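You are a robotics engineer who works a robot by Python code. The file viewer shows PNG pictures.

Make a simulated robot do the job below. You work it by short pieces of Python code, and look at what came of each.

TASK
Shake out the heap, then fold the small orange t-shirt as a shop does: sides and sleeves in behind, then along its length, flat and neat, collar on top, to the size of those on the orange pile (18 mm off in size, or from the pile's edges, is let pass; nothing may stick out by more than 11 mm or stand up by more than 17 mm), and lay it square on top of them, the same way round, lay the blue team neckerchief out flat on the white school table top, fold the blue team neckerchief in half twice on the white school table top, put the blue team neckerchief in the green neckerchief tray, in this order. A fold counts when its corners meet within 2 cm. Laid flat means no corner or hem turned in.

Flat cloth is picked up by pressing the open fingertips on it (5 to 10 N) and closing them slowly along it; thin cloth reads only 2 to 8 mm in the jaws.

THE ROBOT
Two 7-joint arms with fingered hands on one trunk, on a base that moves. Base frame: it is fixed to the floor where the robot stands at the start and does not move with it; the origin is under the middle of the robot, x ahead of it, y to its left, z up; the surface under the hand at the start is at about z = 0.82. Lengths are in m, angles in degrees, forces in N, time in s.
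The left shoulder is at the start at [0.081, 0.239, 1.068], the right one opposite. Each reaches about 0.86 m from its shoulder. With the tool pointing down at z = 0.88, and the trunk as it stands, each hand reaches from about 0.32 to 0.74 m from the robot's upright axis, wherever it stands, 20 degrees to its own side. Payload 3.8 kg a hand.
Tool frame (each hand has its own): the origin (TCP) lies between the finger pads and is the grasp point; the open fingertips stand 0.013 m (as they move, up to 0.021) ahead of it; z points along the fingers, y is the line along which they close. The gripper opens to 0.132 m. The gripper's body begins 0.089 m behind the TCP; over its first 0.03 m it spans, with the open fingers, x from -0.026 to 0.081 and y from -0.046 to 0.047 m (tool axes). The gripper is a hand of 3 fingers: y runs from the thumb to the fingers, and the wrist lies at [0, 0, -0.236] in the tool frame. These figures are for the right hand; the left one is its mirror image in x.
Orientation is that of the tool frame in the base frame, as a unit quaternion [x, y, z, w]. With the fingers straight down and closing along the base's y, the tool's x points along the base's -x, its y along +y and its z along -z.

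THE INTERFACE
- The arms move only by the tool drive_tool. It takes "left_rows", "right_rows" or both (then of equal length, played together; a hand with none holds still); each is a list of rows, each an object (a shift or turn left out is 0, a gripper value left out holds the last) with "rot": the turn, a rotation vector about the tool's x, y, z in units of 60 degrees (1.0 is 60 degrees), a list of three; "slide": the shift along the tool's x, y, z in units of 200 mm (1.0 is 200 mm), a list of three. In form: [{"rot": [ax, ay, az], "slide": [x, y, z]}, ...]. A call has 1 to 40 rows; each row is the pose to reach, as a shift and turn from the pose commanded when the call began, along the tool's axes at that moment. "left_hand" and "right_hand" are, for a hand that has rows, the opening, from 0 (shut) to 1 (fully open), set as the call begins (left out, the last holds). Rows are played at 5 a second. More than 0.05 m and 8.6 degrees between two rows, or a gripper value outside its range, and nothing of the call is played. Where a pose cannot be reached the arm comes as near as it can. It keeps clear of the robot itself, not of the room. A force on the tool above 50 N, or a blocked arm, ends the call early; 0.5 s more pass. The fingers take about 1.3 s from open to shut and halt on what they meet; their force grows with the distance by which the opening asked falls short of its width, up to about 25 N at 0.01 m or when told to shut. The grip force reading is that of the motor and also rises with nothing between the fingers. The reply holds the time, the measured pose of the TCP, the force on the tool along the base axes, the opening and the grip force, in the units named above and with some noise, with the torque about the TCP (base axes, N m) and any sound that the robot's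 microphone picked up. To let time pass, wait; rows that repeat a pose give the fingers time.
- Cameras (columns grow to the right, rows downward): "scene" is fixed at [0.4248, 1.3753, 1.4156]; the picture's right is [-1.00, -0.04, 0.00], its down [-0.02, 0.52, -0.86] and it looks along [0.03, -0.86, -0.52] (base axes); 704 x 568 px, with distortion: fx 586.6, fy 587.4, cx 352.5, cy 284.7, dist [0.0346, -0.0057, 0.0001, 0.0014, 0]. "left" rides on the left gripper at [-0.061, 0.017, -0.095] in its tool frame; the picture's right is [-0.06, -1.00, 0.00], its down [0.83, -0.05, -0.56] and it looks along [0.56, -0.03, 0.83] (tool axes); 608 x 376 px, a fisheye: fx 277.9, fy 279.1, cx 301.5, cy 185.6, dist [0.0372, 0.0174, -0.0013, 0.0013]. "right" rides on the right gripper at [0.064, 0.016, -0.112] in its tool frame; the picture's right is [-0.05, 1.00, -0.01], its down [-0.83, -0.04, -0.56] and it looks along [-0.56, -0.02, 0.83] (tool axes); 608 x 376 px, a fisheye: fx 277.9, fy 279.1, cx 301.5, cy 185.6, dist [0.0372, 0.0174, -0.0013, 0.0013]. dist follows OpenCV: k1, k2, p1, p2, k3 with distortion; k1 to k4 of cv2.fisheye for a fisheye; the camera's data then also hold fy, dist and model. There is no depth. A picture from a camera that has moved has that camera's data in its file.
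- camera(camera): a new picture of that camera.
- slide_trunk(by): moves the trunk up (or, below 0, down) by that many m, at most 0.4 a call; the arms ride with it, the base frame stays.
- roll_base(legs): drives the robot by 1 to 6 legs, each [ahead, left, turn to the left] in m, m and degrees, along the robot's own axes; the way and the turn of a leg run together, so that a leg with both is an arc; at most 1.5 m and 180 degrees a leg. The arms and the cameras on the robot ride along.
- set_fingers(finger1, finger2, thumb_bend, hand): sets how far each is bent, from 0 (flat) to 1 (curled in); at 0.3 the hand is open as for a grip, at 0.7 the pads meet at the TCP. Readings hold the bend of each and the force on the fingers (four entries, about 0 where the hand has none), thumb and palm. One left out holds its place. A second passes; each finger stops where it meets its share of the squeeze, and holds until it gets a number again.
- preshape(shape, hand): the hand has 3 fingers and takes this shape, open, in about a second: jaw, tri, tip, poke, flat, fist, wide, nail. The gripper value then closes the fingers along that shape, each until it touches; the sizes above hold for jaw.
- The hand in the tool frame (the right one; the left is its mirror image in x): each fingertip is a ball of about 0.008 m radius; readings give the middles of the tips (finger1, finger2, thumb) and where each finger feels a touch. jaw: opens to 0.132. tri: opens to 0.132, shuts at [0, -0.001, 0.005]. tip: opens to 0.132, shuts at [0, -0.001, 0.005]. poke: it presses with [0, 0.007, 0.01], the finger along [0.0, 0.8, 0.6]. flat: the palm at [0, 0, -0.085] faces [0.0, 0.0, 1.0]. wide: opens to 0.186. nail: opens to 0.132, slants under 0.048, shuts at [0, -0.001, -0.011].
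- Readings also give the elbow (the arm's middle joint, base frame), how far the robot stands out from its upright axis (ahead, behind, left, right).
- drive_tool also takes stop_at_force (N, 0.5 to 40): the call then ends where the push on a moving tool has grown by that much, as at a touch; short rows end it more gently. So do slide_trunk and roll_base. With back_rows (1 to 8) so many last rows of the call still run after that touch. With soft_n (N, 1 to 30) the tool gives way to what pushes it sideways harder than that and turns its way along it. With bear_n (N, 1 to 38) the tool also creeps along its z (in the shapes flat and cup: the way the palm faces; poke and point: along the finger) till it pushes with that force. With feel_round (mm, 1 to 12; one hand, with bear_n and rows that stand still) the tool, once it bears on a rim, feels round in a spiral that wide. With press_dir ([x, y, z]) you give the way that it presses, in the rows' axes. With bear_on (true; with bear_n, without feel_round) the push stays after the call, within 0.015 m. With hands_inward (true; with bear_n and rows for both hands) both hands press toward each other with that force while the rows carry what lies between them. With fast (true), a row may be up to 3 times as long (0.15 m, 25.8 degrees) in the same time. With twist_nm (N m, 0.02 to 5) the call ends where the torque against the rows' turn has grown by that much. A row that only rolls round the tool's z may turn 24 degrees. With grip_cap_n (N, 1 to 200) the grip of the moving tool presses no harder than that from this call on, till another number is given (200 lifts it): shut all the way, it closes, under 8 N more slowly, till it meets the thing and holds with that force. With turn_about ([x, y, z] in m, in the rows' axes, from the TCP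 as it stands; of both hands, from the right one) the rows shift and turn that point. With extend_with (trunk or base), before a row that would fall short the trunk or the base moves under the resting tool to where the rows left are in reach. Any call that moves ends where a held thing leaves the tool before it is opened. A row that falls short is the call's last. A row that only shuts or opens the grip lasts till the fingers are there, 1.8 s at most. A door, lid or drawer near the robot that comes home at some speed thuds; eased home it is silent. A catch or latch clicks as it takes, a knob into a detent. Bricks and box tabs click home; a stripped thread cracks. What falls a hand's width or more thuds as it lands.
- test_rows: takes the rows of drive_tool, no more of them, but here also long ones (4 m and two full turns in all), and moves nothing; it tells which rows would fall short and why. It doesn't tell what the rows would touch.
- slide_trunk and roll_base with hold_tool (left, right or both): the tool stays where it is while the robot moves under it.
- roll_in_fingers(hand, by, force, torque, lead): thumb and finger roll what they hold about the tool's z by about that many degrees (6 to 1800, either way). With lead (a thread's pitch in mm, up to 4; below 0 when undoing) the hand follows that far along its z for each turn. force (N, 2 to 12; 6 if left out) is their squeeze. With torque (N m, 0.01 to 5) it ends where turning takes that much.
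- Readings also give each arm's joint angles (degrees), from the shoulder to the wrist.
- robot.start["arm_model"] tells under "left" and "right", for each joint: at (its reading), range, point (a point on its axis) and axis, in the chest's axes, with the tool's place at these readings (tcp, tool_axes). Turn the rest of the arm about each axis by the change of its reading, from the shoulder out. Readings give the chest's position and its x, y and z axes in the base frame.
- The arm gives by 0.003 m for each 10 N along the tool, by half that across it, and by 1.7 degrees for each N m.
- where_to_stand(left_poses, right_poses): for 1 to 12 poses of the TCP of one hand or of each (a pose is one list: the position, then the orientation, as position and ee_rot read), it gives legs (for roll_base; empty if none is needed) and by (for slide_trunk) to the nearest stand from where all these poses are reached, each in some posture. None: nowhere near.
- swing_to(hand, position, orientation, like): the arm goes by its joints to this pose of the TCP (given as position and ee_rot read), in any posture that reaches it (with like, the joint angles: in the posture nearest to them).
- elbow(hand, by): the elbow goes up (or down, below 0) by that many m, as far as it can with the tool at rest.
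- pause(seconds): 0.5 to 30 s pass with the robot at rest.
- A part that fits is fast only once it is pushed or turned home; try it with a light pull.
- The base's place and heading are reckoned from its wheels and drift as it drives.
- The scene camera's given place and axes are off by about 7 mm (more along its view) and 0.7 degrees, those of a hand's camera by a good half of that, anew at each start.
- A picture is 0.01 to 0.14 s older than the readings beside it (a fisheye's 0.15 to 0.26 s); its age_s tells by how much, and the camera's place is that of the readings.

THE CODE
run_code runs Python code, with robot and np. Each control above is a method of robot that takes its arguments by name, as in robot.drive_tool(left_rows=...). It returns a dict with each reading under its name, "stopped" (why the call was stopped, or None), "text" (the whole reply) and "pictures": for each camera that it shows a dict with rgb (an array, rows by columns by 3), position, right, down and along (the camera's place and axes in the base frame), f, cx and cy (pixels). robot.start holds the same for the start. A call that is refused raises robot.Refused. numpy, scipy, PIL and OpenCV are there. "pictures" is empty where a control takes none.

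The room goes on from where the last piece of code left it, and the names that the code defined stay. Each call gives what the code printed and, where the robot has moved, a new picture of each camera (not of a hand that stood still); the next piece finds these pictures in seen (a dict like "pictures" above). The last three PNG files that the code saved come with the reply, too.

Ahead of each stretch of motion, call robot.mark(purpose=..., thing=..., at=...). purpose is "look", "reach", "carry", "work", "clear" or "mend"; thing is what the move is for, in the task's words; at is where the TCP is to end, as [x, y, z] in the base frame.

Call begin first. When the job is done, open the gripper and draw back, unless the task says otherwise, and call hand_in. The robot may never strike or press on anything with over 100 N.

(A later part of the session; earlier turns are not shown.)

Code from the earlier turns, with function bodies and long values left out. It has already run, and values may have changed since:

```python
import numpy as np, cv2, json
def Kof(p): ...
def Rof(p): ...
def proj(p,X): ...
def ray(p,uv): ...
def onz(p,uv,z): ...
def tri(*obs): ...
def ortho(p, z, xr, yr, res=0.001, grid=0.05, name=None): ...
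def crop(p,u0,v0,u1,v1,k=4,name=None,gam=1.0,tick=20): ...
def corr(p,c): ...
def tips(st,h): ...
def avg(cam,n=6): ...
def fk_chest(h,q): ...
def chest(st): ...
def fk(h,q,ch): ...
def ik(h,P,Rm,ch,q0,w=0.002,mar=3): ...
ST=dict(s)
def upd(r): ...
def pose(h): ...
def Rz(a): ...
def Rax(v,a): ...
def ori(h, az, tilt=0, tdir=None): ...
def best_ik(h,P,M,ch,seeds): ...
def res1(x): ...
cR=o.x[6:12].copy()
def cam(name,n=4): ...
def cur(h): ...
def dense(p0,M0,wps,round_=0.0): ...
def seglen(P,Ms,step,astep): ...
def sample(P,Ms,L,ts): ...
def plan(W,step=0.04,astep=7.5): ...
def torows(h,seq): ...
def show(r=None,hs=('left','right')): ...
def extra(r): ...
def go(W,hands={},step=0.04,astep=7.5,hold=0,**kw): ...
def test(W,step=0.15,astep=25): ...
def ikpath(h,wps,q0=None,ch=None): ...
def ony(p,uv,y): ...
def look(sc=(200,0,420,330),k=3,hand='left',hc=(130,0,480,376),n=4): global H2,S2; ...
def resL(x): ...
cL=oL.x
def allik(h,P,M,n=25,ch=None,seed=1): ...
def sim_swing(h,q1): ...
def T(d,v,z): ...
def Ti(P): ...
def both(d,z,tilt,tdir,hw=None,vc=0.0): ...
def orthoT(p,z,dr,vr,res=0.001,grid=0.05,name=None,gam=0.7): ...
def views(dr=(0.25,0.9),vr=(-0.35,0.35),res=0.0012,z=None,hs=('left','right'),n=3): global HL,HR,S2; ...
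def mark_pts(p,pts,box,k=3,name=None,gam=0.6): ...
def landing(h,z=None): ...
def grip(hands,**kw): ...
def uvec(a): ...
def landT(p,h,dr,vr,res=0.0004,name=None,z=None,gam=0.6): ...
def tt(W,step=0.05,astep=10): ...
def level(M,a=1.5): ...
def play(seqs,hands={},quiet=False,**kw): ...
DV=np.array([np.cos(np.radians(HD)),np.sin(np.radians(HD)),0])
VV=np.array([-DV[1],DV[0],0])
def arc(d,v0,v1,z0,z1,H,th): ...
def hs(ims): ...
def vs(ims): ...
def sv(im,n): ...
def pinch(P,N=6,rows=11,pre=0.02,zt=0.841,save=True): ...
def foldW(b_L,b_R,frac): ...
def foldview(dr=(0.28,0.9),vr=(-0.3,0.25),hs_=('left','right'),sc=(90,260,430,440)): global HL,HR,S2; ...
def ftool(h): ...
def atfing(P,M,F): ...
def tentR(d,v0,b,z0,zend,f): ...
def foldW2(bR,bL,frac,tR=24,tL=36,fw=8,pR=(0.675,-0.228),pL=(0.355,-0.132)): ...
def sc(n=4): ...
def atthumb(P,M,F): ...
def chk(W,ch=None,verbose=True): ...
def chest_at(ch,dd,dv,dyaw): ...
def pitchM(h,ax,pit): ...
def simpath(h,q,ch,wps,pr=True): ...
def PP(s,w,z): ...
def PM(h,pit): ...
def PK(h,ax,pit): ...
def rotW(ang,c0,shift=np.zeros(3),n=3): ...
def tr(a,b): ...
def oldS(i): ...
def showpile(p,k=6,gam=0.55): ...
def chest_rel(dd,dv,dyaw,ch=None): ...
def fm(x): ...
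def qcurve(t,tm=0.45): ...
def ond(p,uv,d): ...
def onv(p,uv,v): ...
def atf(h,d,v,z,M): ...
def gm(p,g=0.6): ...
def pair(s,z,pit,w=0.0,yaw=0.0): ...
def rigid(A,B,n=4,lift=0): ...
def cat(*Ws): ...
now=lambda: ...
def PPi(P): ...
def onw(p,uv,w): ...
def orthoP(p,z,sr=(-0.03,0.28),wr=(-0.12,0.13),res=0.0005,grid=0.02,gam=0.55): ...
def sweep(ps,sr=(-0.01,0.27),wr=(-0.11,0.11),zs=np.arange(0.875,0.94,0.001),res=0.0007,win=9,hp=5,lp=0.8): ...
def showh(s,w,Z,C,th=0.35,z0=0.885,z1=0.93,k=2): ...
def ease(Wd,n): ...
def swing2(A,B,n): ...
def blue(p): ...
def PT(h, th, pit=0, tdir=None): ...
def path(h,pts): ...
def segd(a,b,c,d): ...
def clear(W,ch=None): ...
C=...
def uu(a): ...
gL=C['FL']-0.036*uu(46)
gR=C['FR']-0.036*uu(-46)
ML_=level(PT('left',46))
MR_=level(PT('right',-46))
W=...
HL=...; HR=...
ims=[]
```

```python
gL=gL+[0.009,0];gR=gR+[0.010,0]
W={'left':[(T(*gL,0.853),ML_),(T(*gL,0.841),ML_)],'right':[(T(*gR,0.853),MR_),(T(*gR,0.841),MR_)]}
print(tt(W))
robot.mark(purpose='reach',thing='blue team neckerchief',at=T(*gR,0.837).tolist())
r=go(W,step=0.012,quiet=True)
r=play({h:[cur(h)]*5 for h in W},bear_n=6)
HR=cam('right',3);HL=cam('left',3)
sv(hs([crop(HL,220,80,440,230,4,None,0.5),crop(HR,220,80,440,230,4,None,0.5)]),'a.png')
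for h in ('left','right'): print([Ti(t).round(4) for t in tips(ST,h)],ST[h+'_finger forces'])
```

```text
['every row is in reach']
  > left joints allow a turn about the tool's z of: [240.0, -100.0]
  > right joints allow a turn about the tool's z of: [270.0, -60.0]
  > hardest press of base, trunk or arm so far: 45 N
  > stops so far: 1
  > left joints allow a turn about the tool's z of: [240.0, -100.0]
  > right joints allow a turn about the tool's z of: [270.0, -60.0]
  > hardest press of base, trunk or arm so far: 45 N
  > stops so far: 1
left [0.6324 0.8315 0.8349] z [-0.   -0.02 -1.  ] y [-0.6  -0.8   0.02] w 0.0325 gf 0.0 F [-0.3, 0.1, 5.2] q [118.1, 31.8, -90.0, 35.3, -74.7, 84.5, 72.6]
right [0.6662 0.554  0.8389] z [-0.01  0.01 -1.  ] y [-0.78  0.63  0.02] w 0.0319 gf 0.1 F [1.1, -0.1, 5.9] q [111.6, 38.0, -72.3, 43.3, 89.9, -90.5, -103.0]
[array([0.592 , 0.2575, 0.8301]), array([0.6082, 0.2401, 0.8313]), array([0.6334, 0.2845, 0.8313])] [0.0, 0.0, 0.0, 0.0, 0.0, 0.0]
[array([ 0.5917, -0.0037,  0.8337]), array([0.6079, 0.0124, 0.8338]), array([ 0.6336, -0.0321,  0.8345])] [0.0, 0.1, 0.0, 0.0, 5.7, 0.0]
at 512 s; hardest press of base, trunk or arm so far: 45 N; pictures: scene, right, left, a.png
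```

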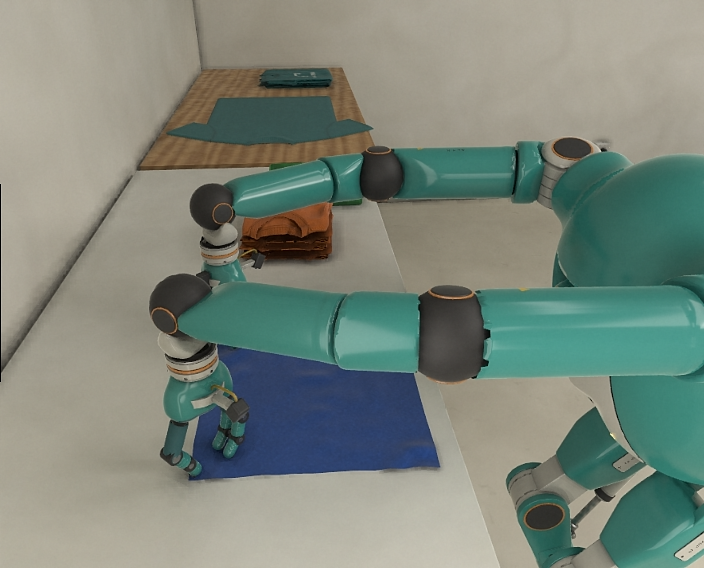

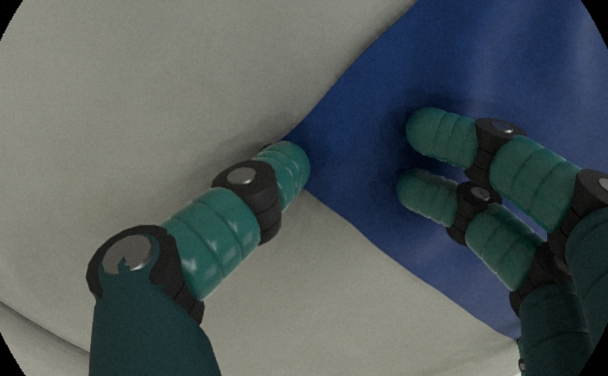

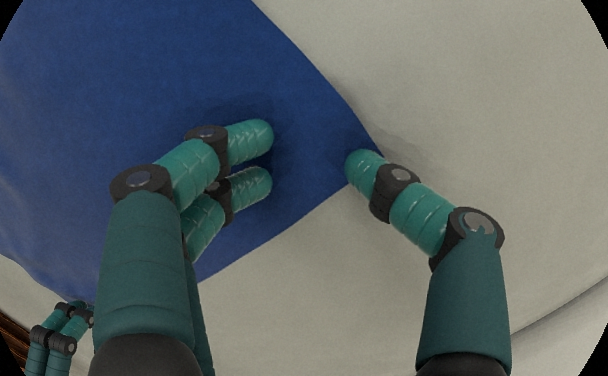

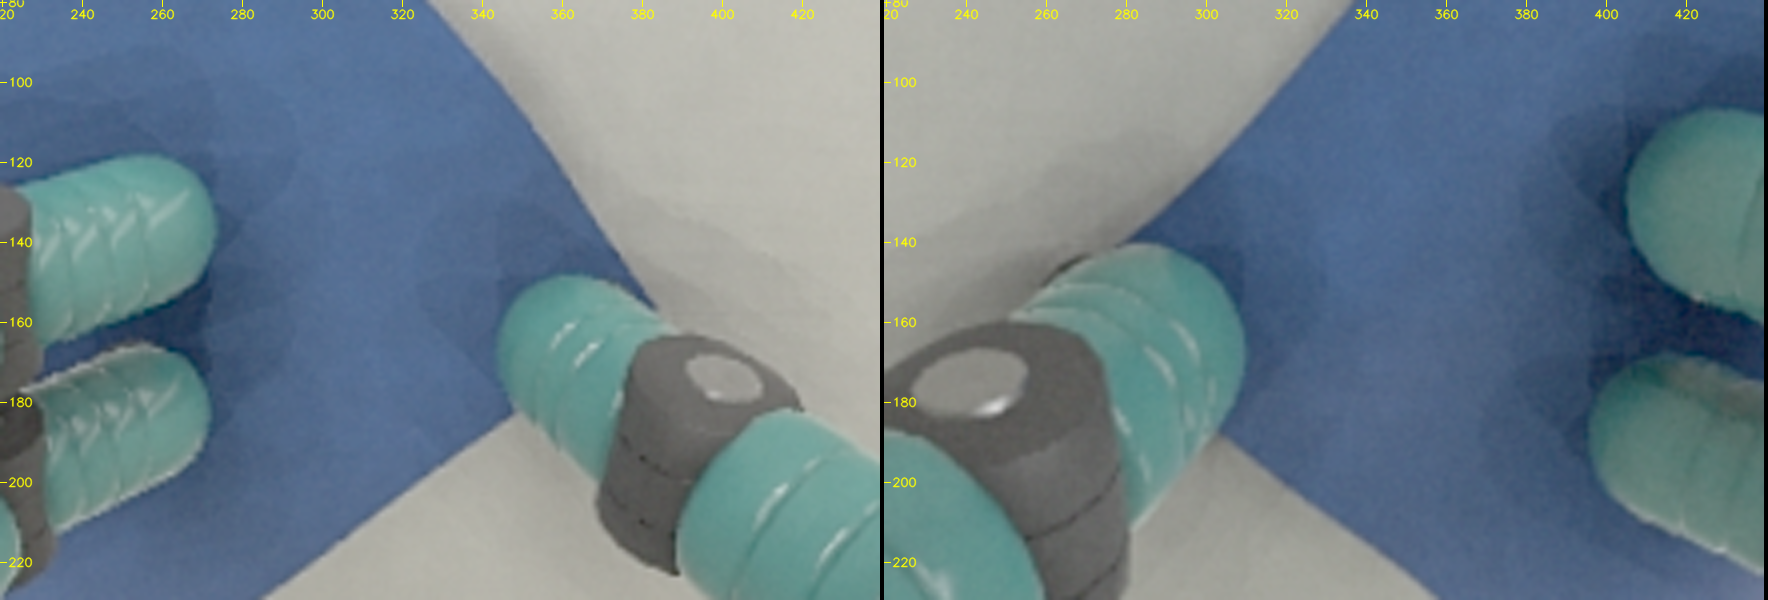

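```python
print(r['text'])
```

```text
t: 511.7
left_position: [0.6324, 0.8315, 0.8349]
left_ee_rot: [0.948, -0.317, 0.001, 0.009]
left_ft_force: [-0.3, 0.1, 5.2]
left_mean force: [0.15, 0.57, 3.32]
left_moment: [0.08, -0.14, -0.01]
left_gripper_width: 0.0325
left_finger_force: 0.0
left_shape: jaw
left_bend: [0.61, 0.6, 0.6]
left_finger forces: [0.0, 0.0, 0.0, 0.0, 0.0, 0.0]
left_fingertips: [[-0.0118, 0.0232, 0.0051], [0.012, 0.0245, 0.0041], [-0.0007, -0.0249, 0.0032]]
left_joint angles: [118.1, 31.8, -90.0, 35.3, -74.7, 84.5, 72.6]
left_elbow: [0.3451, 0.9088, 1.092]
right_position: [0.6662, 0.554, 0.8389]
right_ee_rot: [-0.43, 0.903, 0.009, -0.003]
right_ft_force: [1.1, -0.1, 5.9]
right_mean force: [1.13, 0.04, 4.8]
right_moment: [-0.16, 0.14, -0.03]
right_gripper_width: 0.0319
right_finger_force: 0.1
right_shape: jaw
right_bend: [0.6, 0.61, 0.6]
right_finger forces: [0.0, 0.1, 0.0, 0.0, 5.7, 0.0]
right_fingertips: [[0.0111, 0.024, 0.0056], [-0.0118, 0.0244, 0.0056], [0.0005, -0.0255, 0.0039]]
right_touch: [-, -, [0.0018, -0.0266, 0.0136]]
right_joint angles: [111.6, 38.0, -72.3, 43.3, 89.9, -90.5, -103.0]
right_elbow: [0.4168, 0.391, 1.073]
left joints allow a turn about the tool's z of: [240.0, -100.0]
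right joints allow a turn about the tool's z of: [270.0, -60.0]
trunk travel left (down, up): [-0.371, 0.111]
robot x, y, heading: [-0.0279, 0.6117, 8.2]
stands out: [0.74, 0.28, 0.31, 0.35]
chest position: [0.0124, 0.6171, 1.0703]
chest axes: [[0.8807, 0.1289, -0.4557], [-0.1448, 0.9895, 0.0], [0.4509, 0.0659, 0.8901]]
hardest press of base, trunk or arm so far: 45 N
stops so far: 1
at 512 s; hardest press of base, trunk or arm so far: 45 N; pictures: none, as the robot has not moved
```

```python
robot.mark(purpose='work',thing='blue team neckerchief',at=T(*gR,0.837).tolist())
r=play({h:[(pose(h)[0],pose(h)[1]@Rax([1,0,0],1.2))]*5 for h in ('left','right')},bear_n=6,quiet=True)
for h in ('left','right'): print(h,[Ti(t).round(4) for t in tips(ST,h)],ST[h+'_finger forces'],ST[h+'_ft_force'],ST[h+'_moment'])
```

```text
> left joints allow a turn about the tool's z of: [240.0, -100.0]
  > right joints allow a turn about the tool's z of: [270.0, -70.0]
  > hardest press of base, trunk or arm so far: 45 N
  > stops so far: 1
left [array([0.5913, 0.2573, 0.8302]), array([0.6076, 0.2398, 0.8314]), array([0.634 , 0.2839, 0.8298])] [0.1, 0.0, 0.1, 0.0, 0.1, 0.1] [0.4, 0.0, 5.6] [-0.2, 0.0, 0.01]
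right [array([ 0.5911, -0.0042,  0.8341]), array([0.6083, 0.0123, 0.8335]), array([ 0.6331, -0.0312,  0.8346])] [0.0, 0.0, 0.0, 0.1, 0.4, 0.0] [0.8, 0.2, 5.6] [-0.03, 0.31, -0.01]
at 513 s; hardest press of base, trunk or arm so far: 45 N; pictures: scene
```

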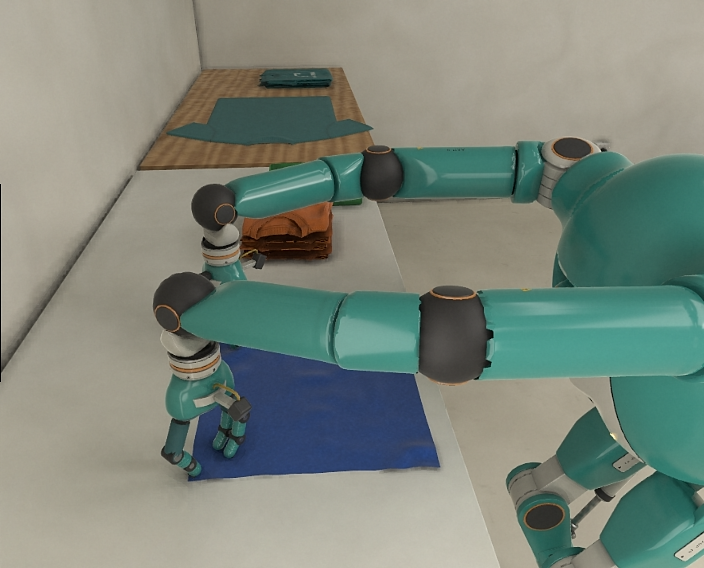

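```python
A=now();seq={}
for h,a in (('left',46),('right',-46)):
    p,M=A[h];u=Rz(7)@np.r_[uu(a),0]
    seq[h]=[(p-u*0.013*min(1,(k+1)/6),M@Rax([1,0,0],-0.4)) for k in range(11)]
r=play(seq,{'left':0,'right':0},bear_n=6,grip_cap_n=7)
HR=cam('right',3);HL=cam('left',3)
sv(hs([crop(HL,180,60,400,230,4,None,0.5),crop(HR,240,60,460,230,4,None,0.5)]),'a.png')
for h in ('left','right'): print(h,ST[h+'_fingertips'],ST[h+'_finger forces'],ST[h+'_ft_force'])
```

```text
> left joints allow a turn about the tool's z of: [250.0, -90.0]
  > right joints allow a turn about the tool's z of: [270.0, -70.0]
  > hardest press of base, trunk or arm so far: 45 N
  > stops so far: 1
left [0.6244 0.8208 0.8359] z [ 0.01 -0.01 -1.  ] y [-0.6  -0.8   0.01] w 0.0 gf 6.6 F [0.6, 0.6, 4.9] q [118.6, 34.3, -90.3, 42.8, -75.4, 83.1, 77.7]
right [0.6559 0.5626 0.8408] z [-0.01  0.01 -1.  ] y [-0.78  0.63  0.01] w 0.0 gf 7.0 F [2.1, 0.2, 5.1] q [111.3, 39.2, -72.0, 48.6, 89.4, -90.6, -98.9]
left [[-0.0121, 0.004, 0.0046], [0.0117, 0.0051, 0.006], [-0.0001, -0.0057, 0.0043]] [0.0, 0.0, 0.0, 0.0, 0.0, 0.1] [0.6, 0.6, 4.9]
right [[0.0128, 0.0083, 0.0069], [-0.0116, 0.0062, 0.0069], [0.0004, -0.0094, 0.0065]] [0.0, 0.0, 0.0, 0.0, 3.8, 0.0] [2.1, 0.2, 5.1]
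at 515 s; hardest press of base, trunk or arm so far: 45 N; pictures: scene, right, left, a.png
```

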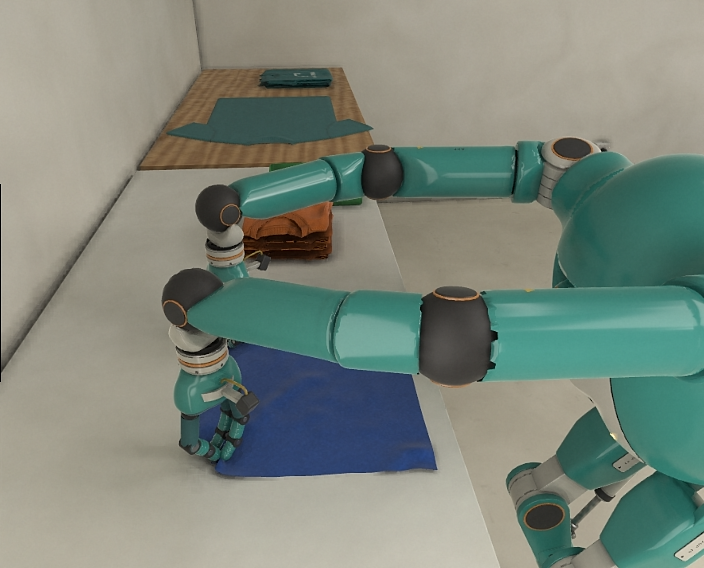

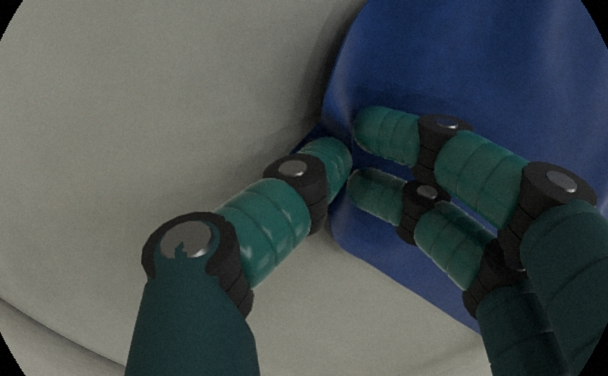

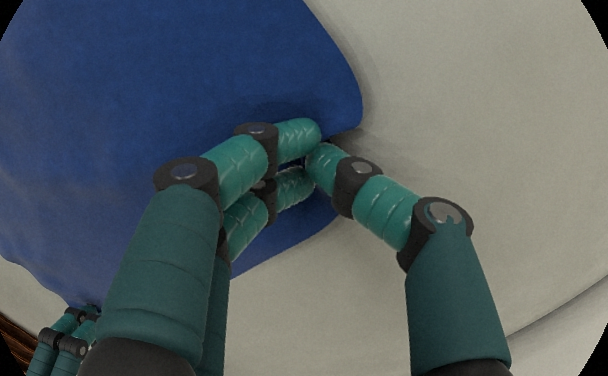

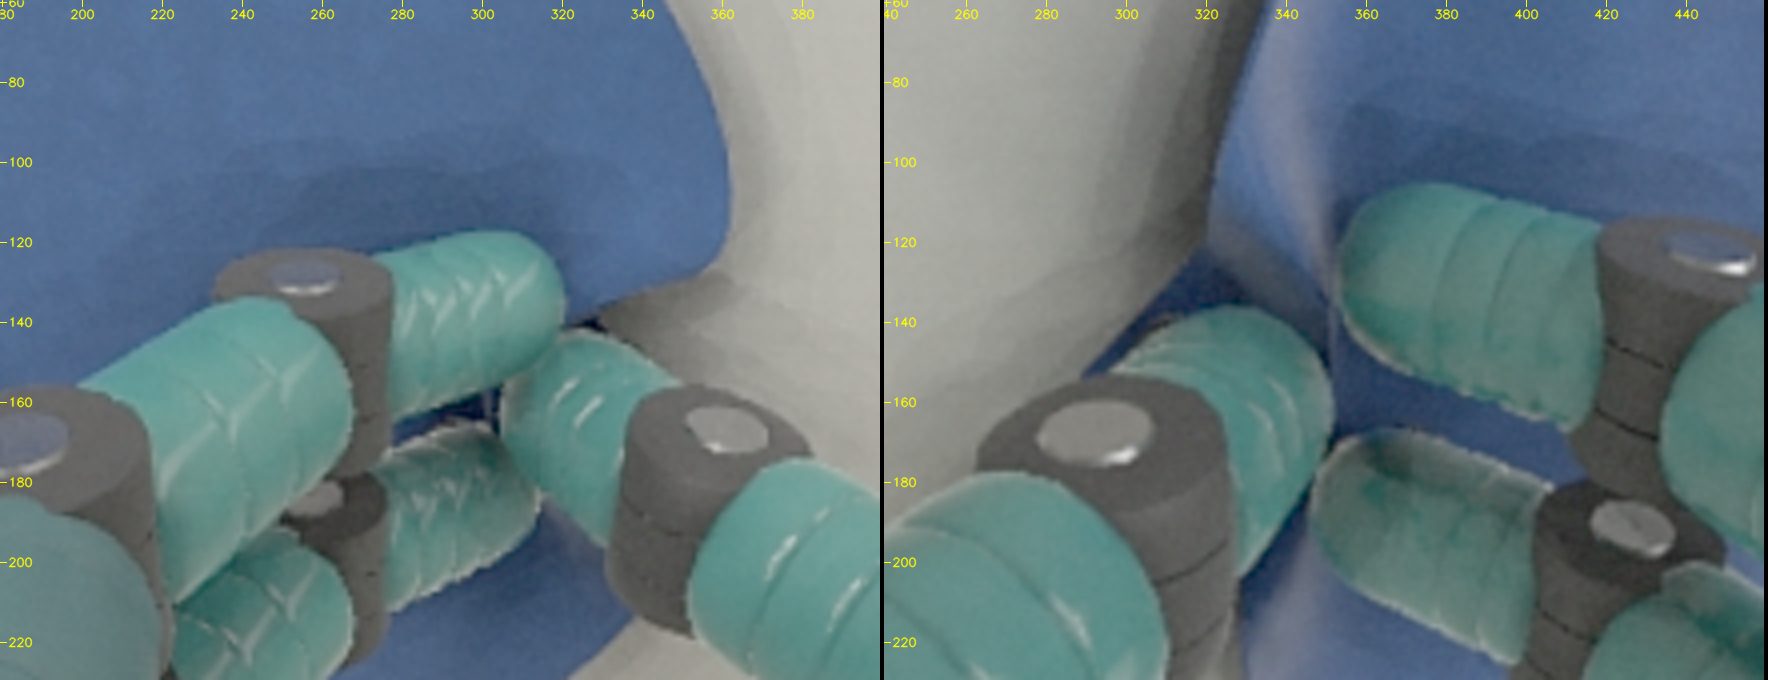

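```python
A=now()
robot.mark(purpose='work',thing='blue team neckerchief',at=T(0.335,0.012,0.85).tolist())
seq={h:[(A[h][0]+[0,0,dz]-DV*dd,A[h][1]) for dz,dd in ((0.001,0),(0.002,0),(0.008,0.003),(0.018,0.01),(0.028,0.02))] for h in A}
r=play(seq,{'left':0,'right':0},grip_cap_n=20)
HR=cam('right',3);HL=cam('left',3);S2=sc(2)
sv(hs([crop(HL,180,40,400,250,4,None,0.5),crop(HR,240,40,460,250,4,None,0.5)]),'a.png')
crop(S2,170,400,290,490,8,'b.png',0.6)
for h in ('left','right'): print(h,ST[h+'_fingertips'],ST[h+'_finger forces'],ST[h+'_ft_force'])
```

```text
> left joints allow a turn about the tool's z of: [250.0, -90.0]
  > right joints allow a turn about the tool's z of: [260.0, -70.0]
  > hardest press of base, trunk or arm so far: 45 N
  > stops so far: 1
left [0.6049 0.8189 0.8617] z [ 0.   -0.01 -1.  ] y [-0.6  -0.8   0.01] w 0.0 gf 19.9 F [0.0, 0.2, 0.2] q [121.0, 40.0, -90.0, 53.9, -75.2, 84.0, 83.6]
right [0.6367 0.5598 0.8659] z [-0.01  0.01 -1.  ] y [-0.78  0.63  0.01] w 0.0 gf 20.6 F [1.4, 0.7, -0.3] q [111.9, 43.9, -70.5, 58.3, 90.2, -93.3, -93.5]
left [[-0.0126, -0.0016, 0.0028], [0.0118, -0.0013, 0.0035], [0.0001, 0.0025, 0.0005]] [0.1, 0.1, 0.0, 0.0, 0.1, 0.0] [0.0, 0.2, 0.2]
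right [[0.0123, 0.0079, 0.006], [-0.0117, 0.0048, 0.0065], [0.0004, -0.0094, 0.0065]] [0.0, 0.1, 0.1, 0.0, 0.1, 0.0] [1.4, 0.7, -0.3]
at 517 s; hardest press of base, trunk or arm so far: 45 N; pictures: scene, right, left, a.png, b.png
```

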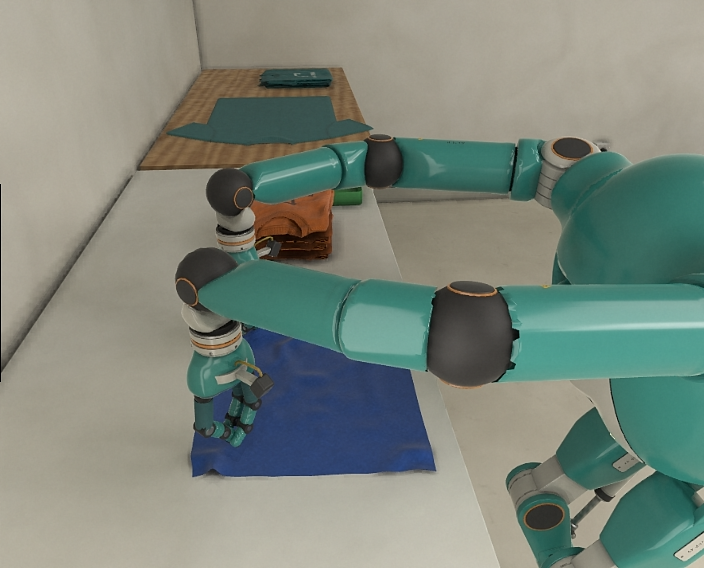

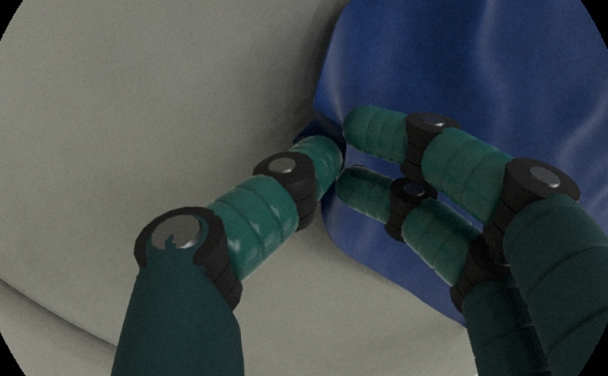

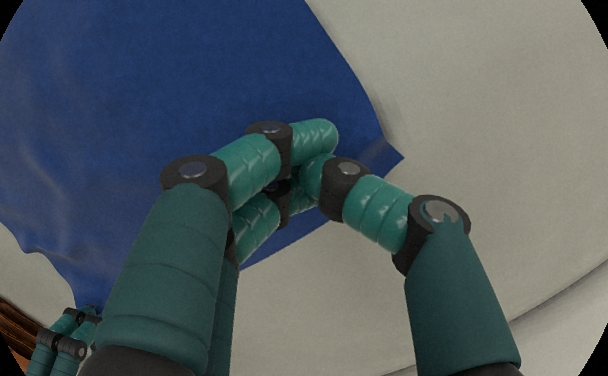

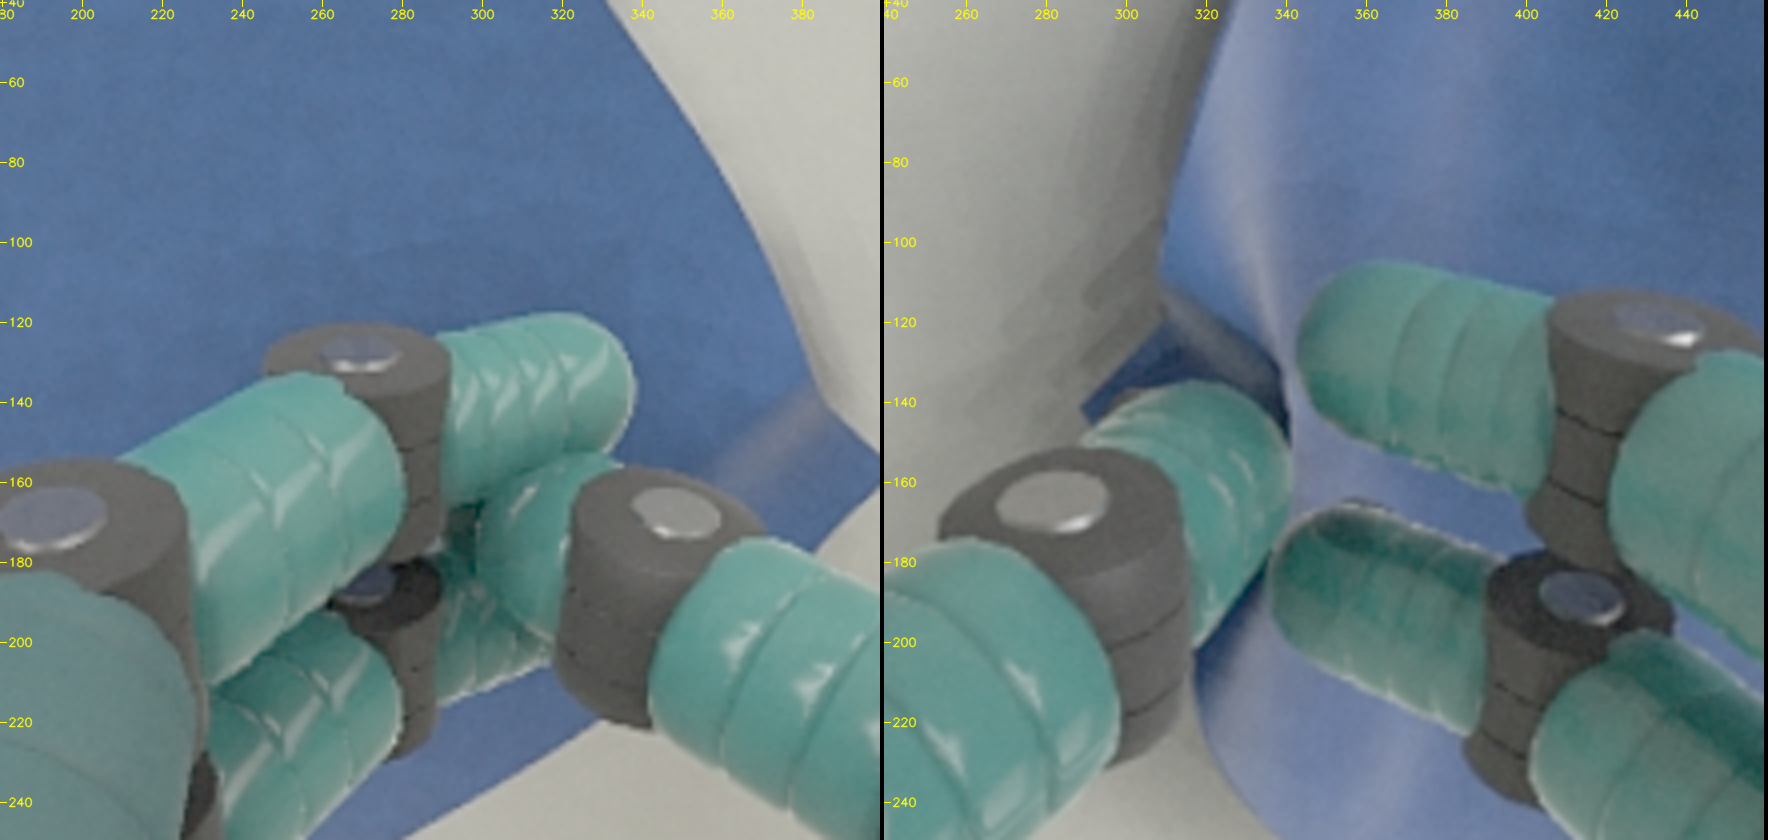

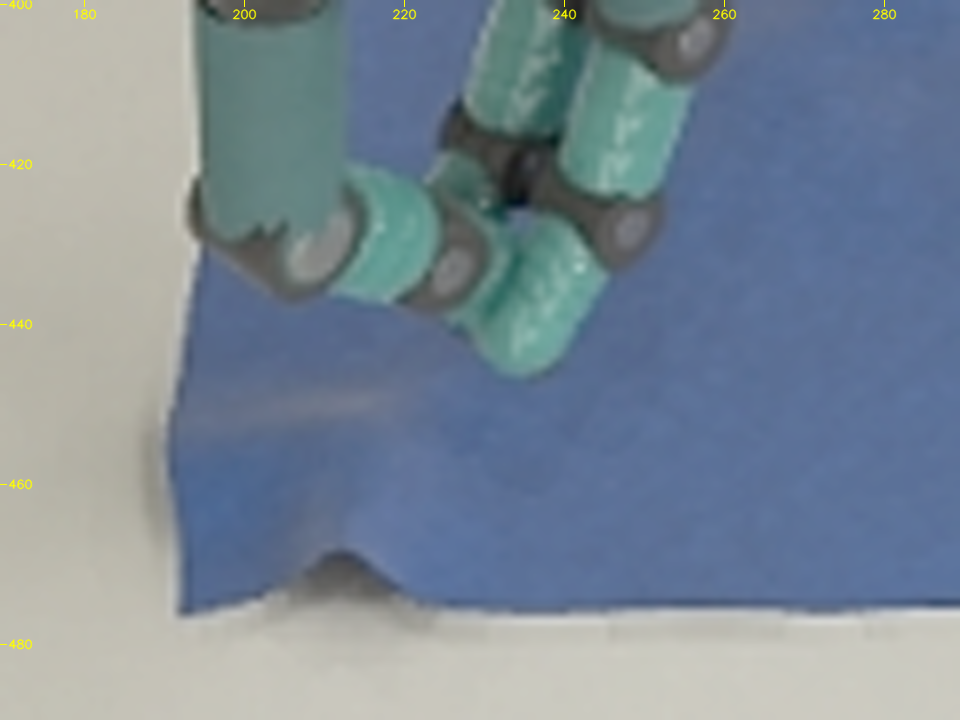

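```python
tipL=Ti(np.ravel(onz(HL,(404,157),0.825)));print(tipL, Ti(np.ravel(onz(S2,(192,476),0.825))))
gL=tipL[:2]-0.042*uu(45);ML_=level(PT('left',45))
robot.mark(purpose='mend',thing='blue team neckerchief',at=T(*gL,0.837).tolist())
pR,MR=pose('right')
r=go({'left':[(T(*gL,0.858),ML_)],'right':[(pR+0.006*VV+0.008*DV-[0,0,0.008],MR)]},{'left':0.04},step=0.005,hold=2,quiet=True)
HL=cam('left',3)
sv(hs([landT(HL,'left',(0.54,0.68),(0.2,0.34),0.00018,z=0.825),crop(HL,200,60,440,240,4,None,0.5)]),'a.png')
print(ST['right_fingertips'],ST['right_finger_force'],[Ti(t).round(4) for t in tips(ST,'left')])
```

```text
[0.6344 0.2892 0.825 ] [0.6375 0.2842 0.825 ]
  > left joints allow a turn about the tool's z of: [240.0, -100.0]
  > right joints allow a turn about the tool's z of: [260.0, -70.0]
  > hardest press of base, trunk or arm so far: 45 N
  > stops so far: 1
[[0.0123, 0.0079, 0.006], [-0.0117, 0.0048, 0.0065], [0.0004, -0.0094, 0.0065]] 19.7 [array([0.5751, 0.2481, 0.8526]), array([0.5929, 0.2314, 0.8524]), array([0.624 , 0.2804, 0.8515])]
at 519 s; hardest press of base, trunk or arm so far: 45 N; pictures: scene, right, left, a.png
```

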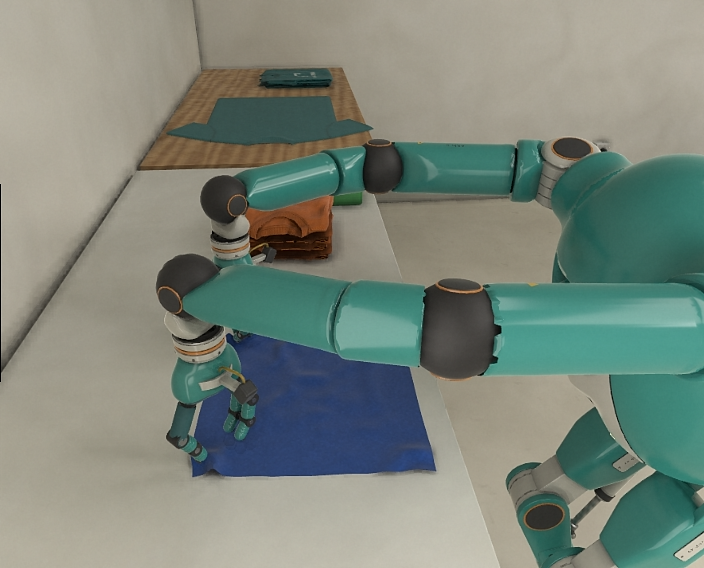

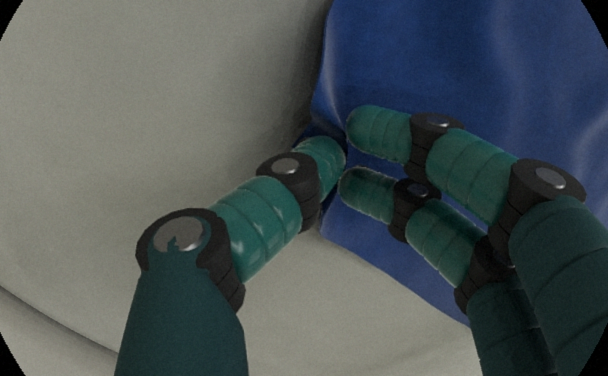

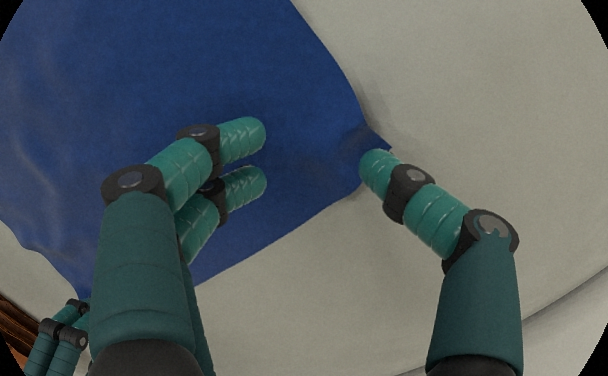

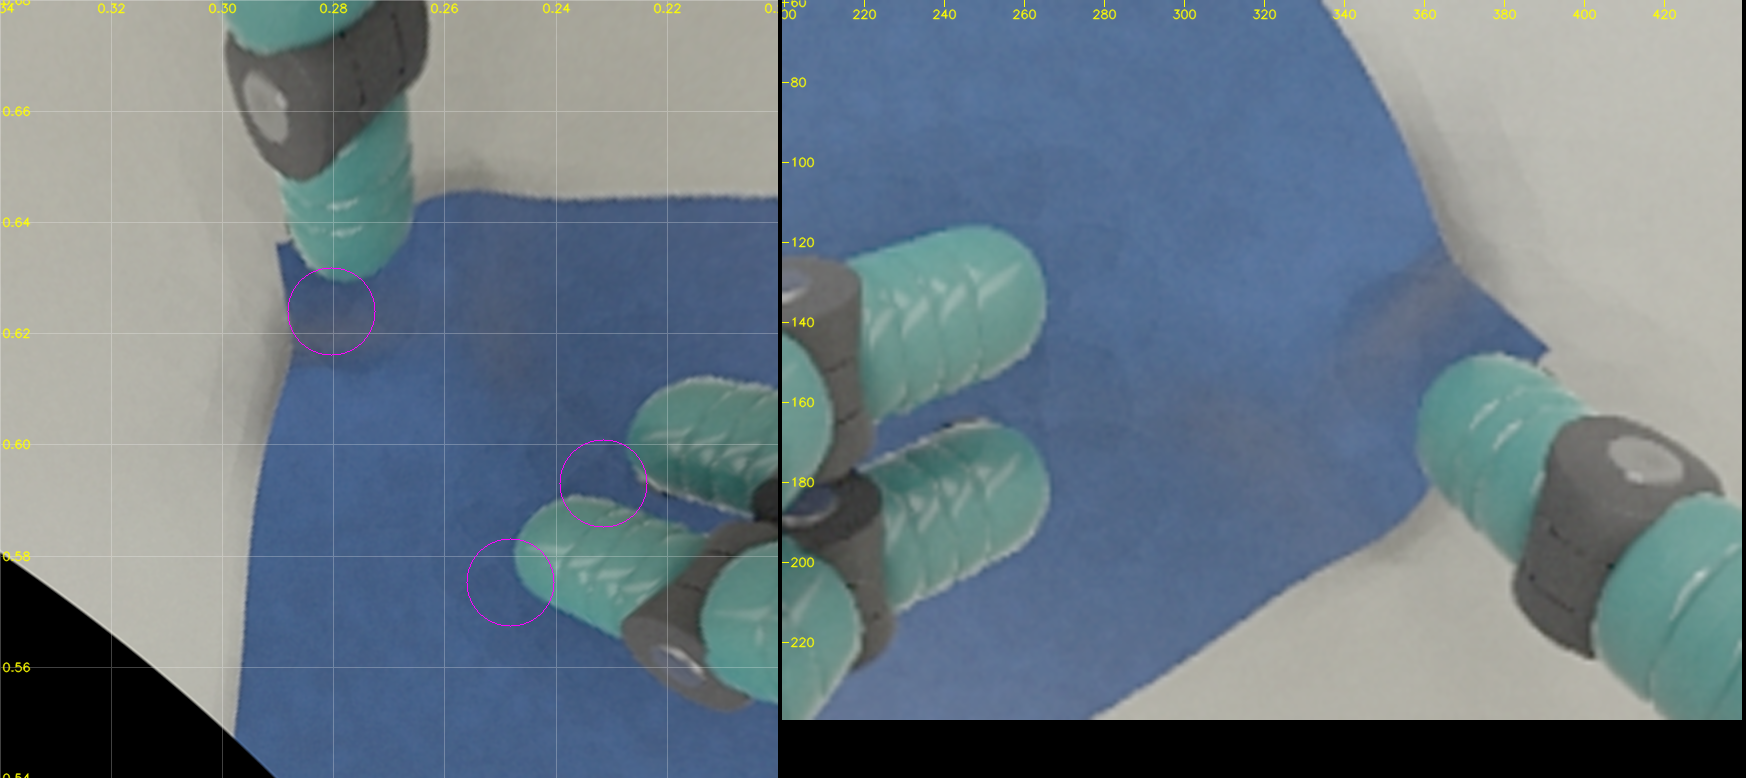

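```python
robot.mark(purpose='mend',thing='blue team neckerchief',at=T(*gL,0.836).tolist())
gL=gL+[0.0,-0.001]
r=go({'left':[(T(*gL,0.840),ML_)]},step=0.009,quiet=True)
r=play({'left':[cur('left')]*5},bear_n=7,quiet=True)
a=crop(cam('left',2),200,60,440,240,3,None,0.5)
r=play({'left':[cur('left')]*11},{'left':0},bear_n=7,grip_cap_n=7)
HL=cam('left',3)
sv(hs([a,crop(HL,200,60,440,240,3,None,0.5)]),'a.png')
for h in ('left','right'): print(h,ST[h+'_fingertips'],ST[h+'_finger_force'],ST[h+'_ft_force'])
```

```text
> left joints allow a turn about the tool's z of: [240.0, -100.0]
  > hardest press of base, trunk or arm so far: 45 N
  > stops so far: 1
  > left joints allow a turn about the tool's z of: [240.0, -100.0]
  > hardest press of base, trunk or arm so far: 45 N
  > stops so far: 1
  > left joints allow a turn about the tool's z of: [240.0, -100.0]
  > hardest press of base, trunk or arm so far: 45 N
  > stops so far: 1
left [0.6228 0.8219 0.8363] z [-0.02 -0.02 -1.  ] y [-0.62 -0.78  0.03] w 0.0 gf 6.7 F [0.3, 0.3, 6.4] q [118.4, 33.7, -89.7, 40.9, -74.9, 84.5, 74.9]
left [[-0.0125, 0.0033, 0.0065], [0.0116, 0.0038, 0.0067], [0.0005, -0.0096, 0.0051]] 6.7 [0.3, 0.3, 6.4]
right [[0.0123, 0.0079, 0.006], [-0.0117, 0.0048, 0.0065], [0.0004, -0.0094, 0.0065]] 19.8 [1.0, 0.7, -0.2]
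at 523 s; hardest press of base, trunk or arm so far: 45 N; pictures: scene, left, a.png
```

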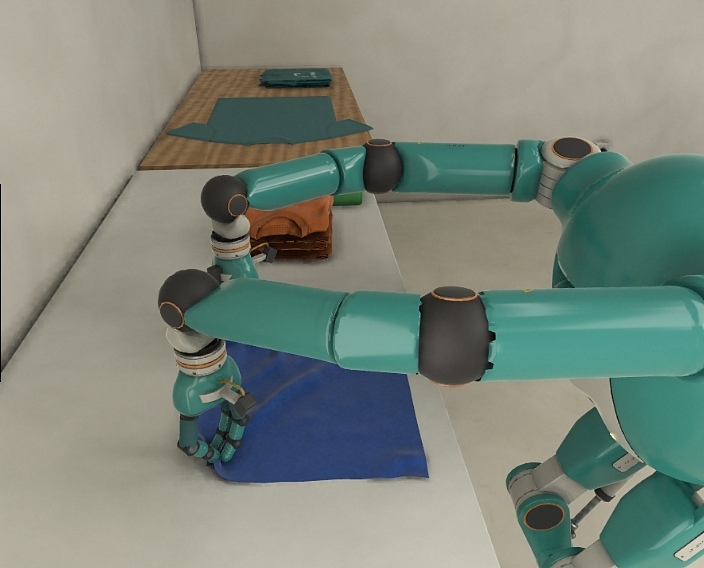

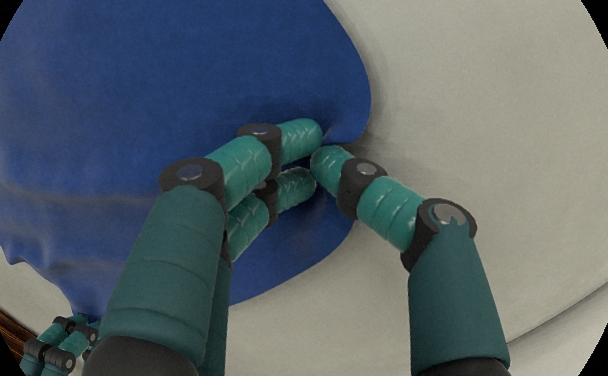

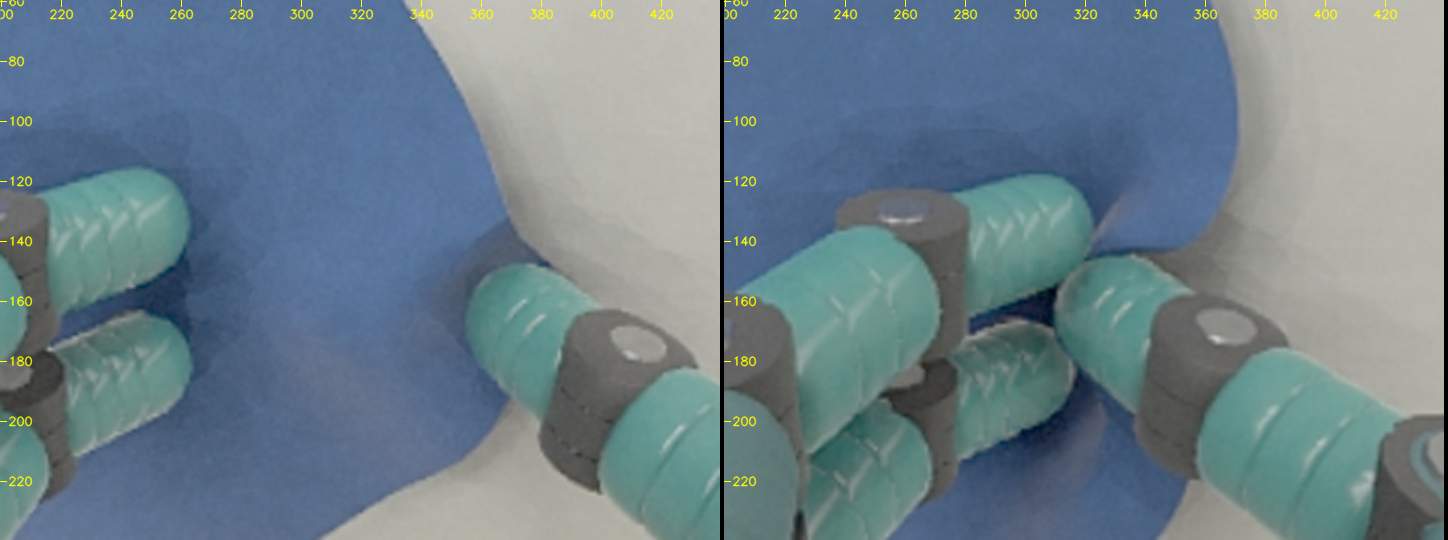

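```python
p,M=pose('left')
robot.mark(purpose='work',thing='blue team neckerchief',at=T(0.335,0.26,0.85).tolist())
seq={'left':[(p+[0,0,dz]-DV*dd-VV*dd*0.5,M) for dz,dd in ((0.0,0),(0.001,0),(0.002,0),(0.008,0.003),(0.016,0.008),(0.024,0.014))]}
r=play(seq,{'left':0},grip_cap_n=20)
HR=cam('right',3);HL=cam('left',3);S2=sc(2)
sv(hs([crop(HL,180,40,400,250,4,None,0.5),crop(HR,240,40,460,250,4,None,0.5)]),'a.png')
crop(S2,170,330,450,500,5,'b.png',0.6)
for h in ('left','right'): print(h,ST[h+'_fingertips'],ST[h+'_finger forces'],ST[h+'_ft_force'])
```

```text
> left joints allow a turn about the tool's z of: [250.0, -90.0]
  > hardest press of base, trunk or arm so far: 45 N
  > stops so far: 1
left [0.6082 0.8131 0.8568] z [-0.02 -0.02 -1.  ] y [-0.62 -0.78  0.03] w 0.0 gf 19.8 F [0.0, 0.4, 0.1] q [120.4, 37.2, -89.4, 49.1, -74.6, 85.4, 80.0]
left [[-0.0125, 0.0033, 0.0065], [0.0126, 0.0032, 0.0046], [-0.0003, -0.0073, 0.0031]] [0.0, 0.0, 0.0, 0.0, 0.0, 0.0] [0.0, 0.4, 0.1]
right [[0.0123, 0.0079, 0.006], [-0.0117, 0.0048, 0.0065], [0.0004, -0.0094, 0.0065]] [0.0, 0.1, 0.0, 0.0, 0.1, 0.1] [1.2, 0.3, -0.3]
at 525 s; hardest press of base, trunk or arm so far: 45 N; pictures: scene, left, a.png, b.png
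```

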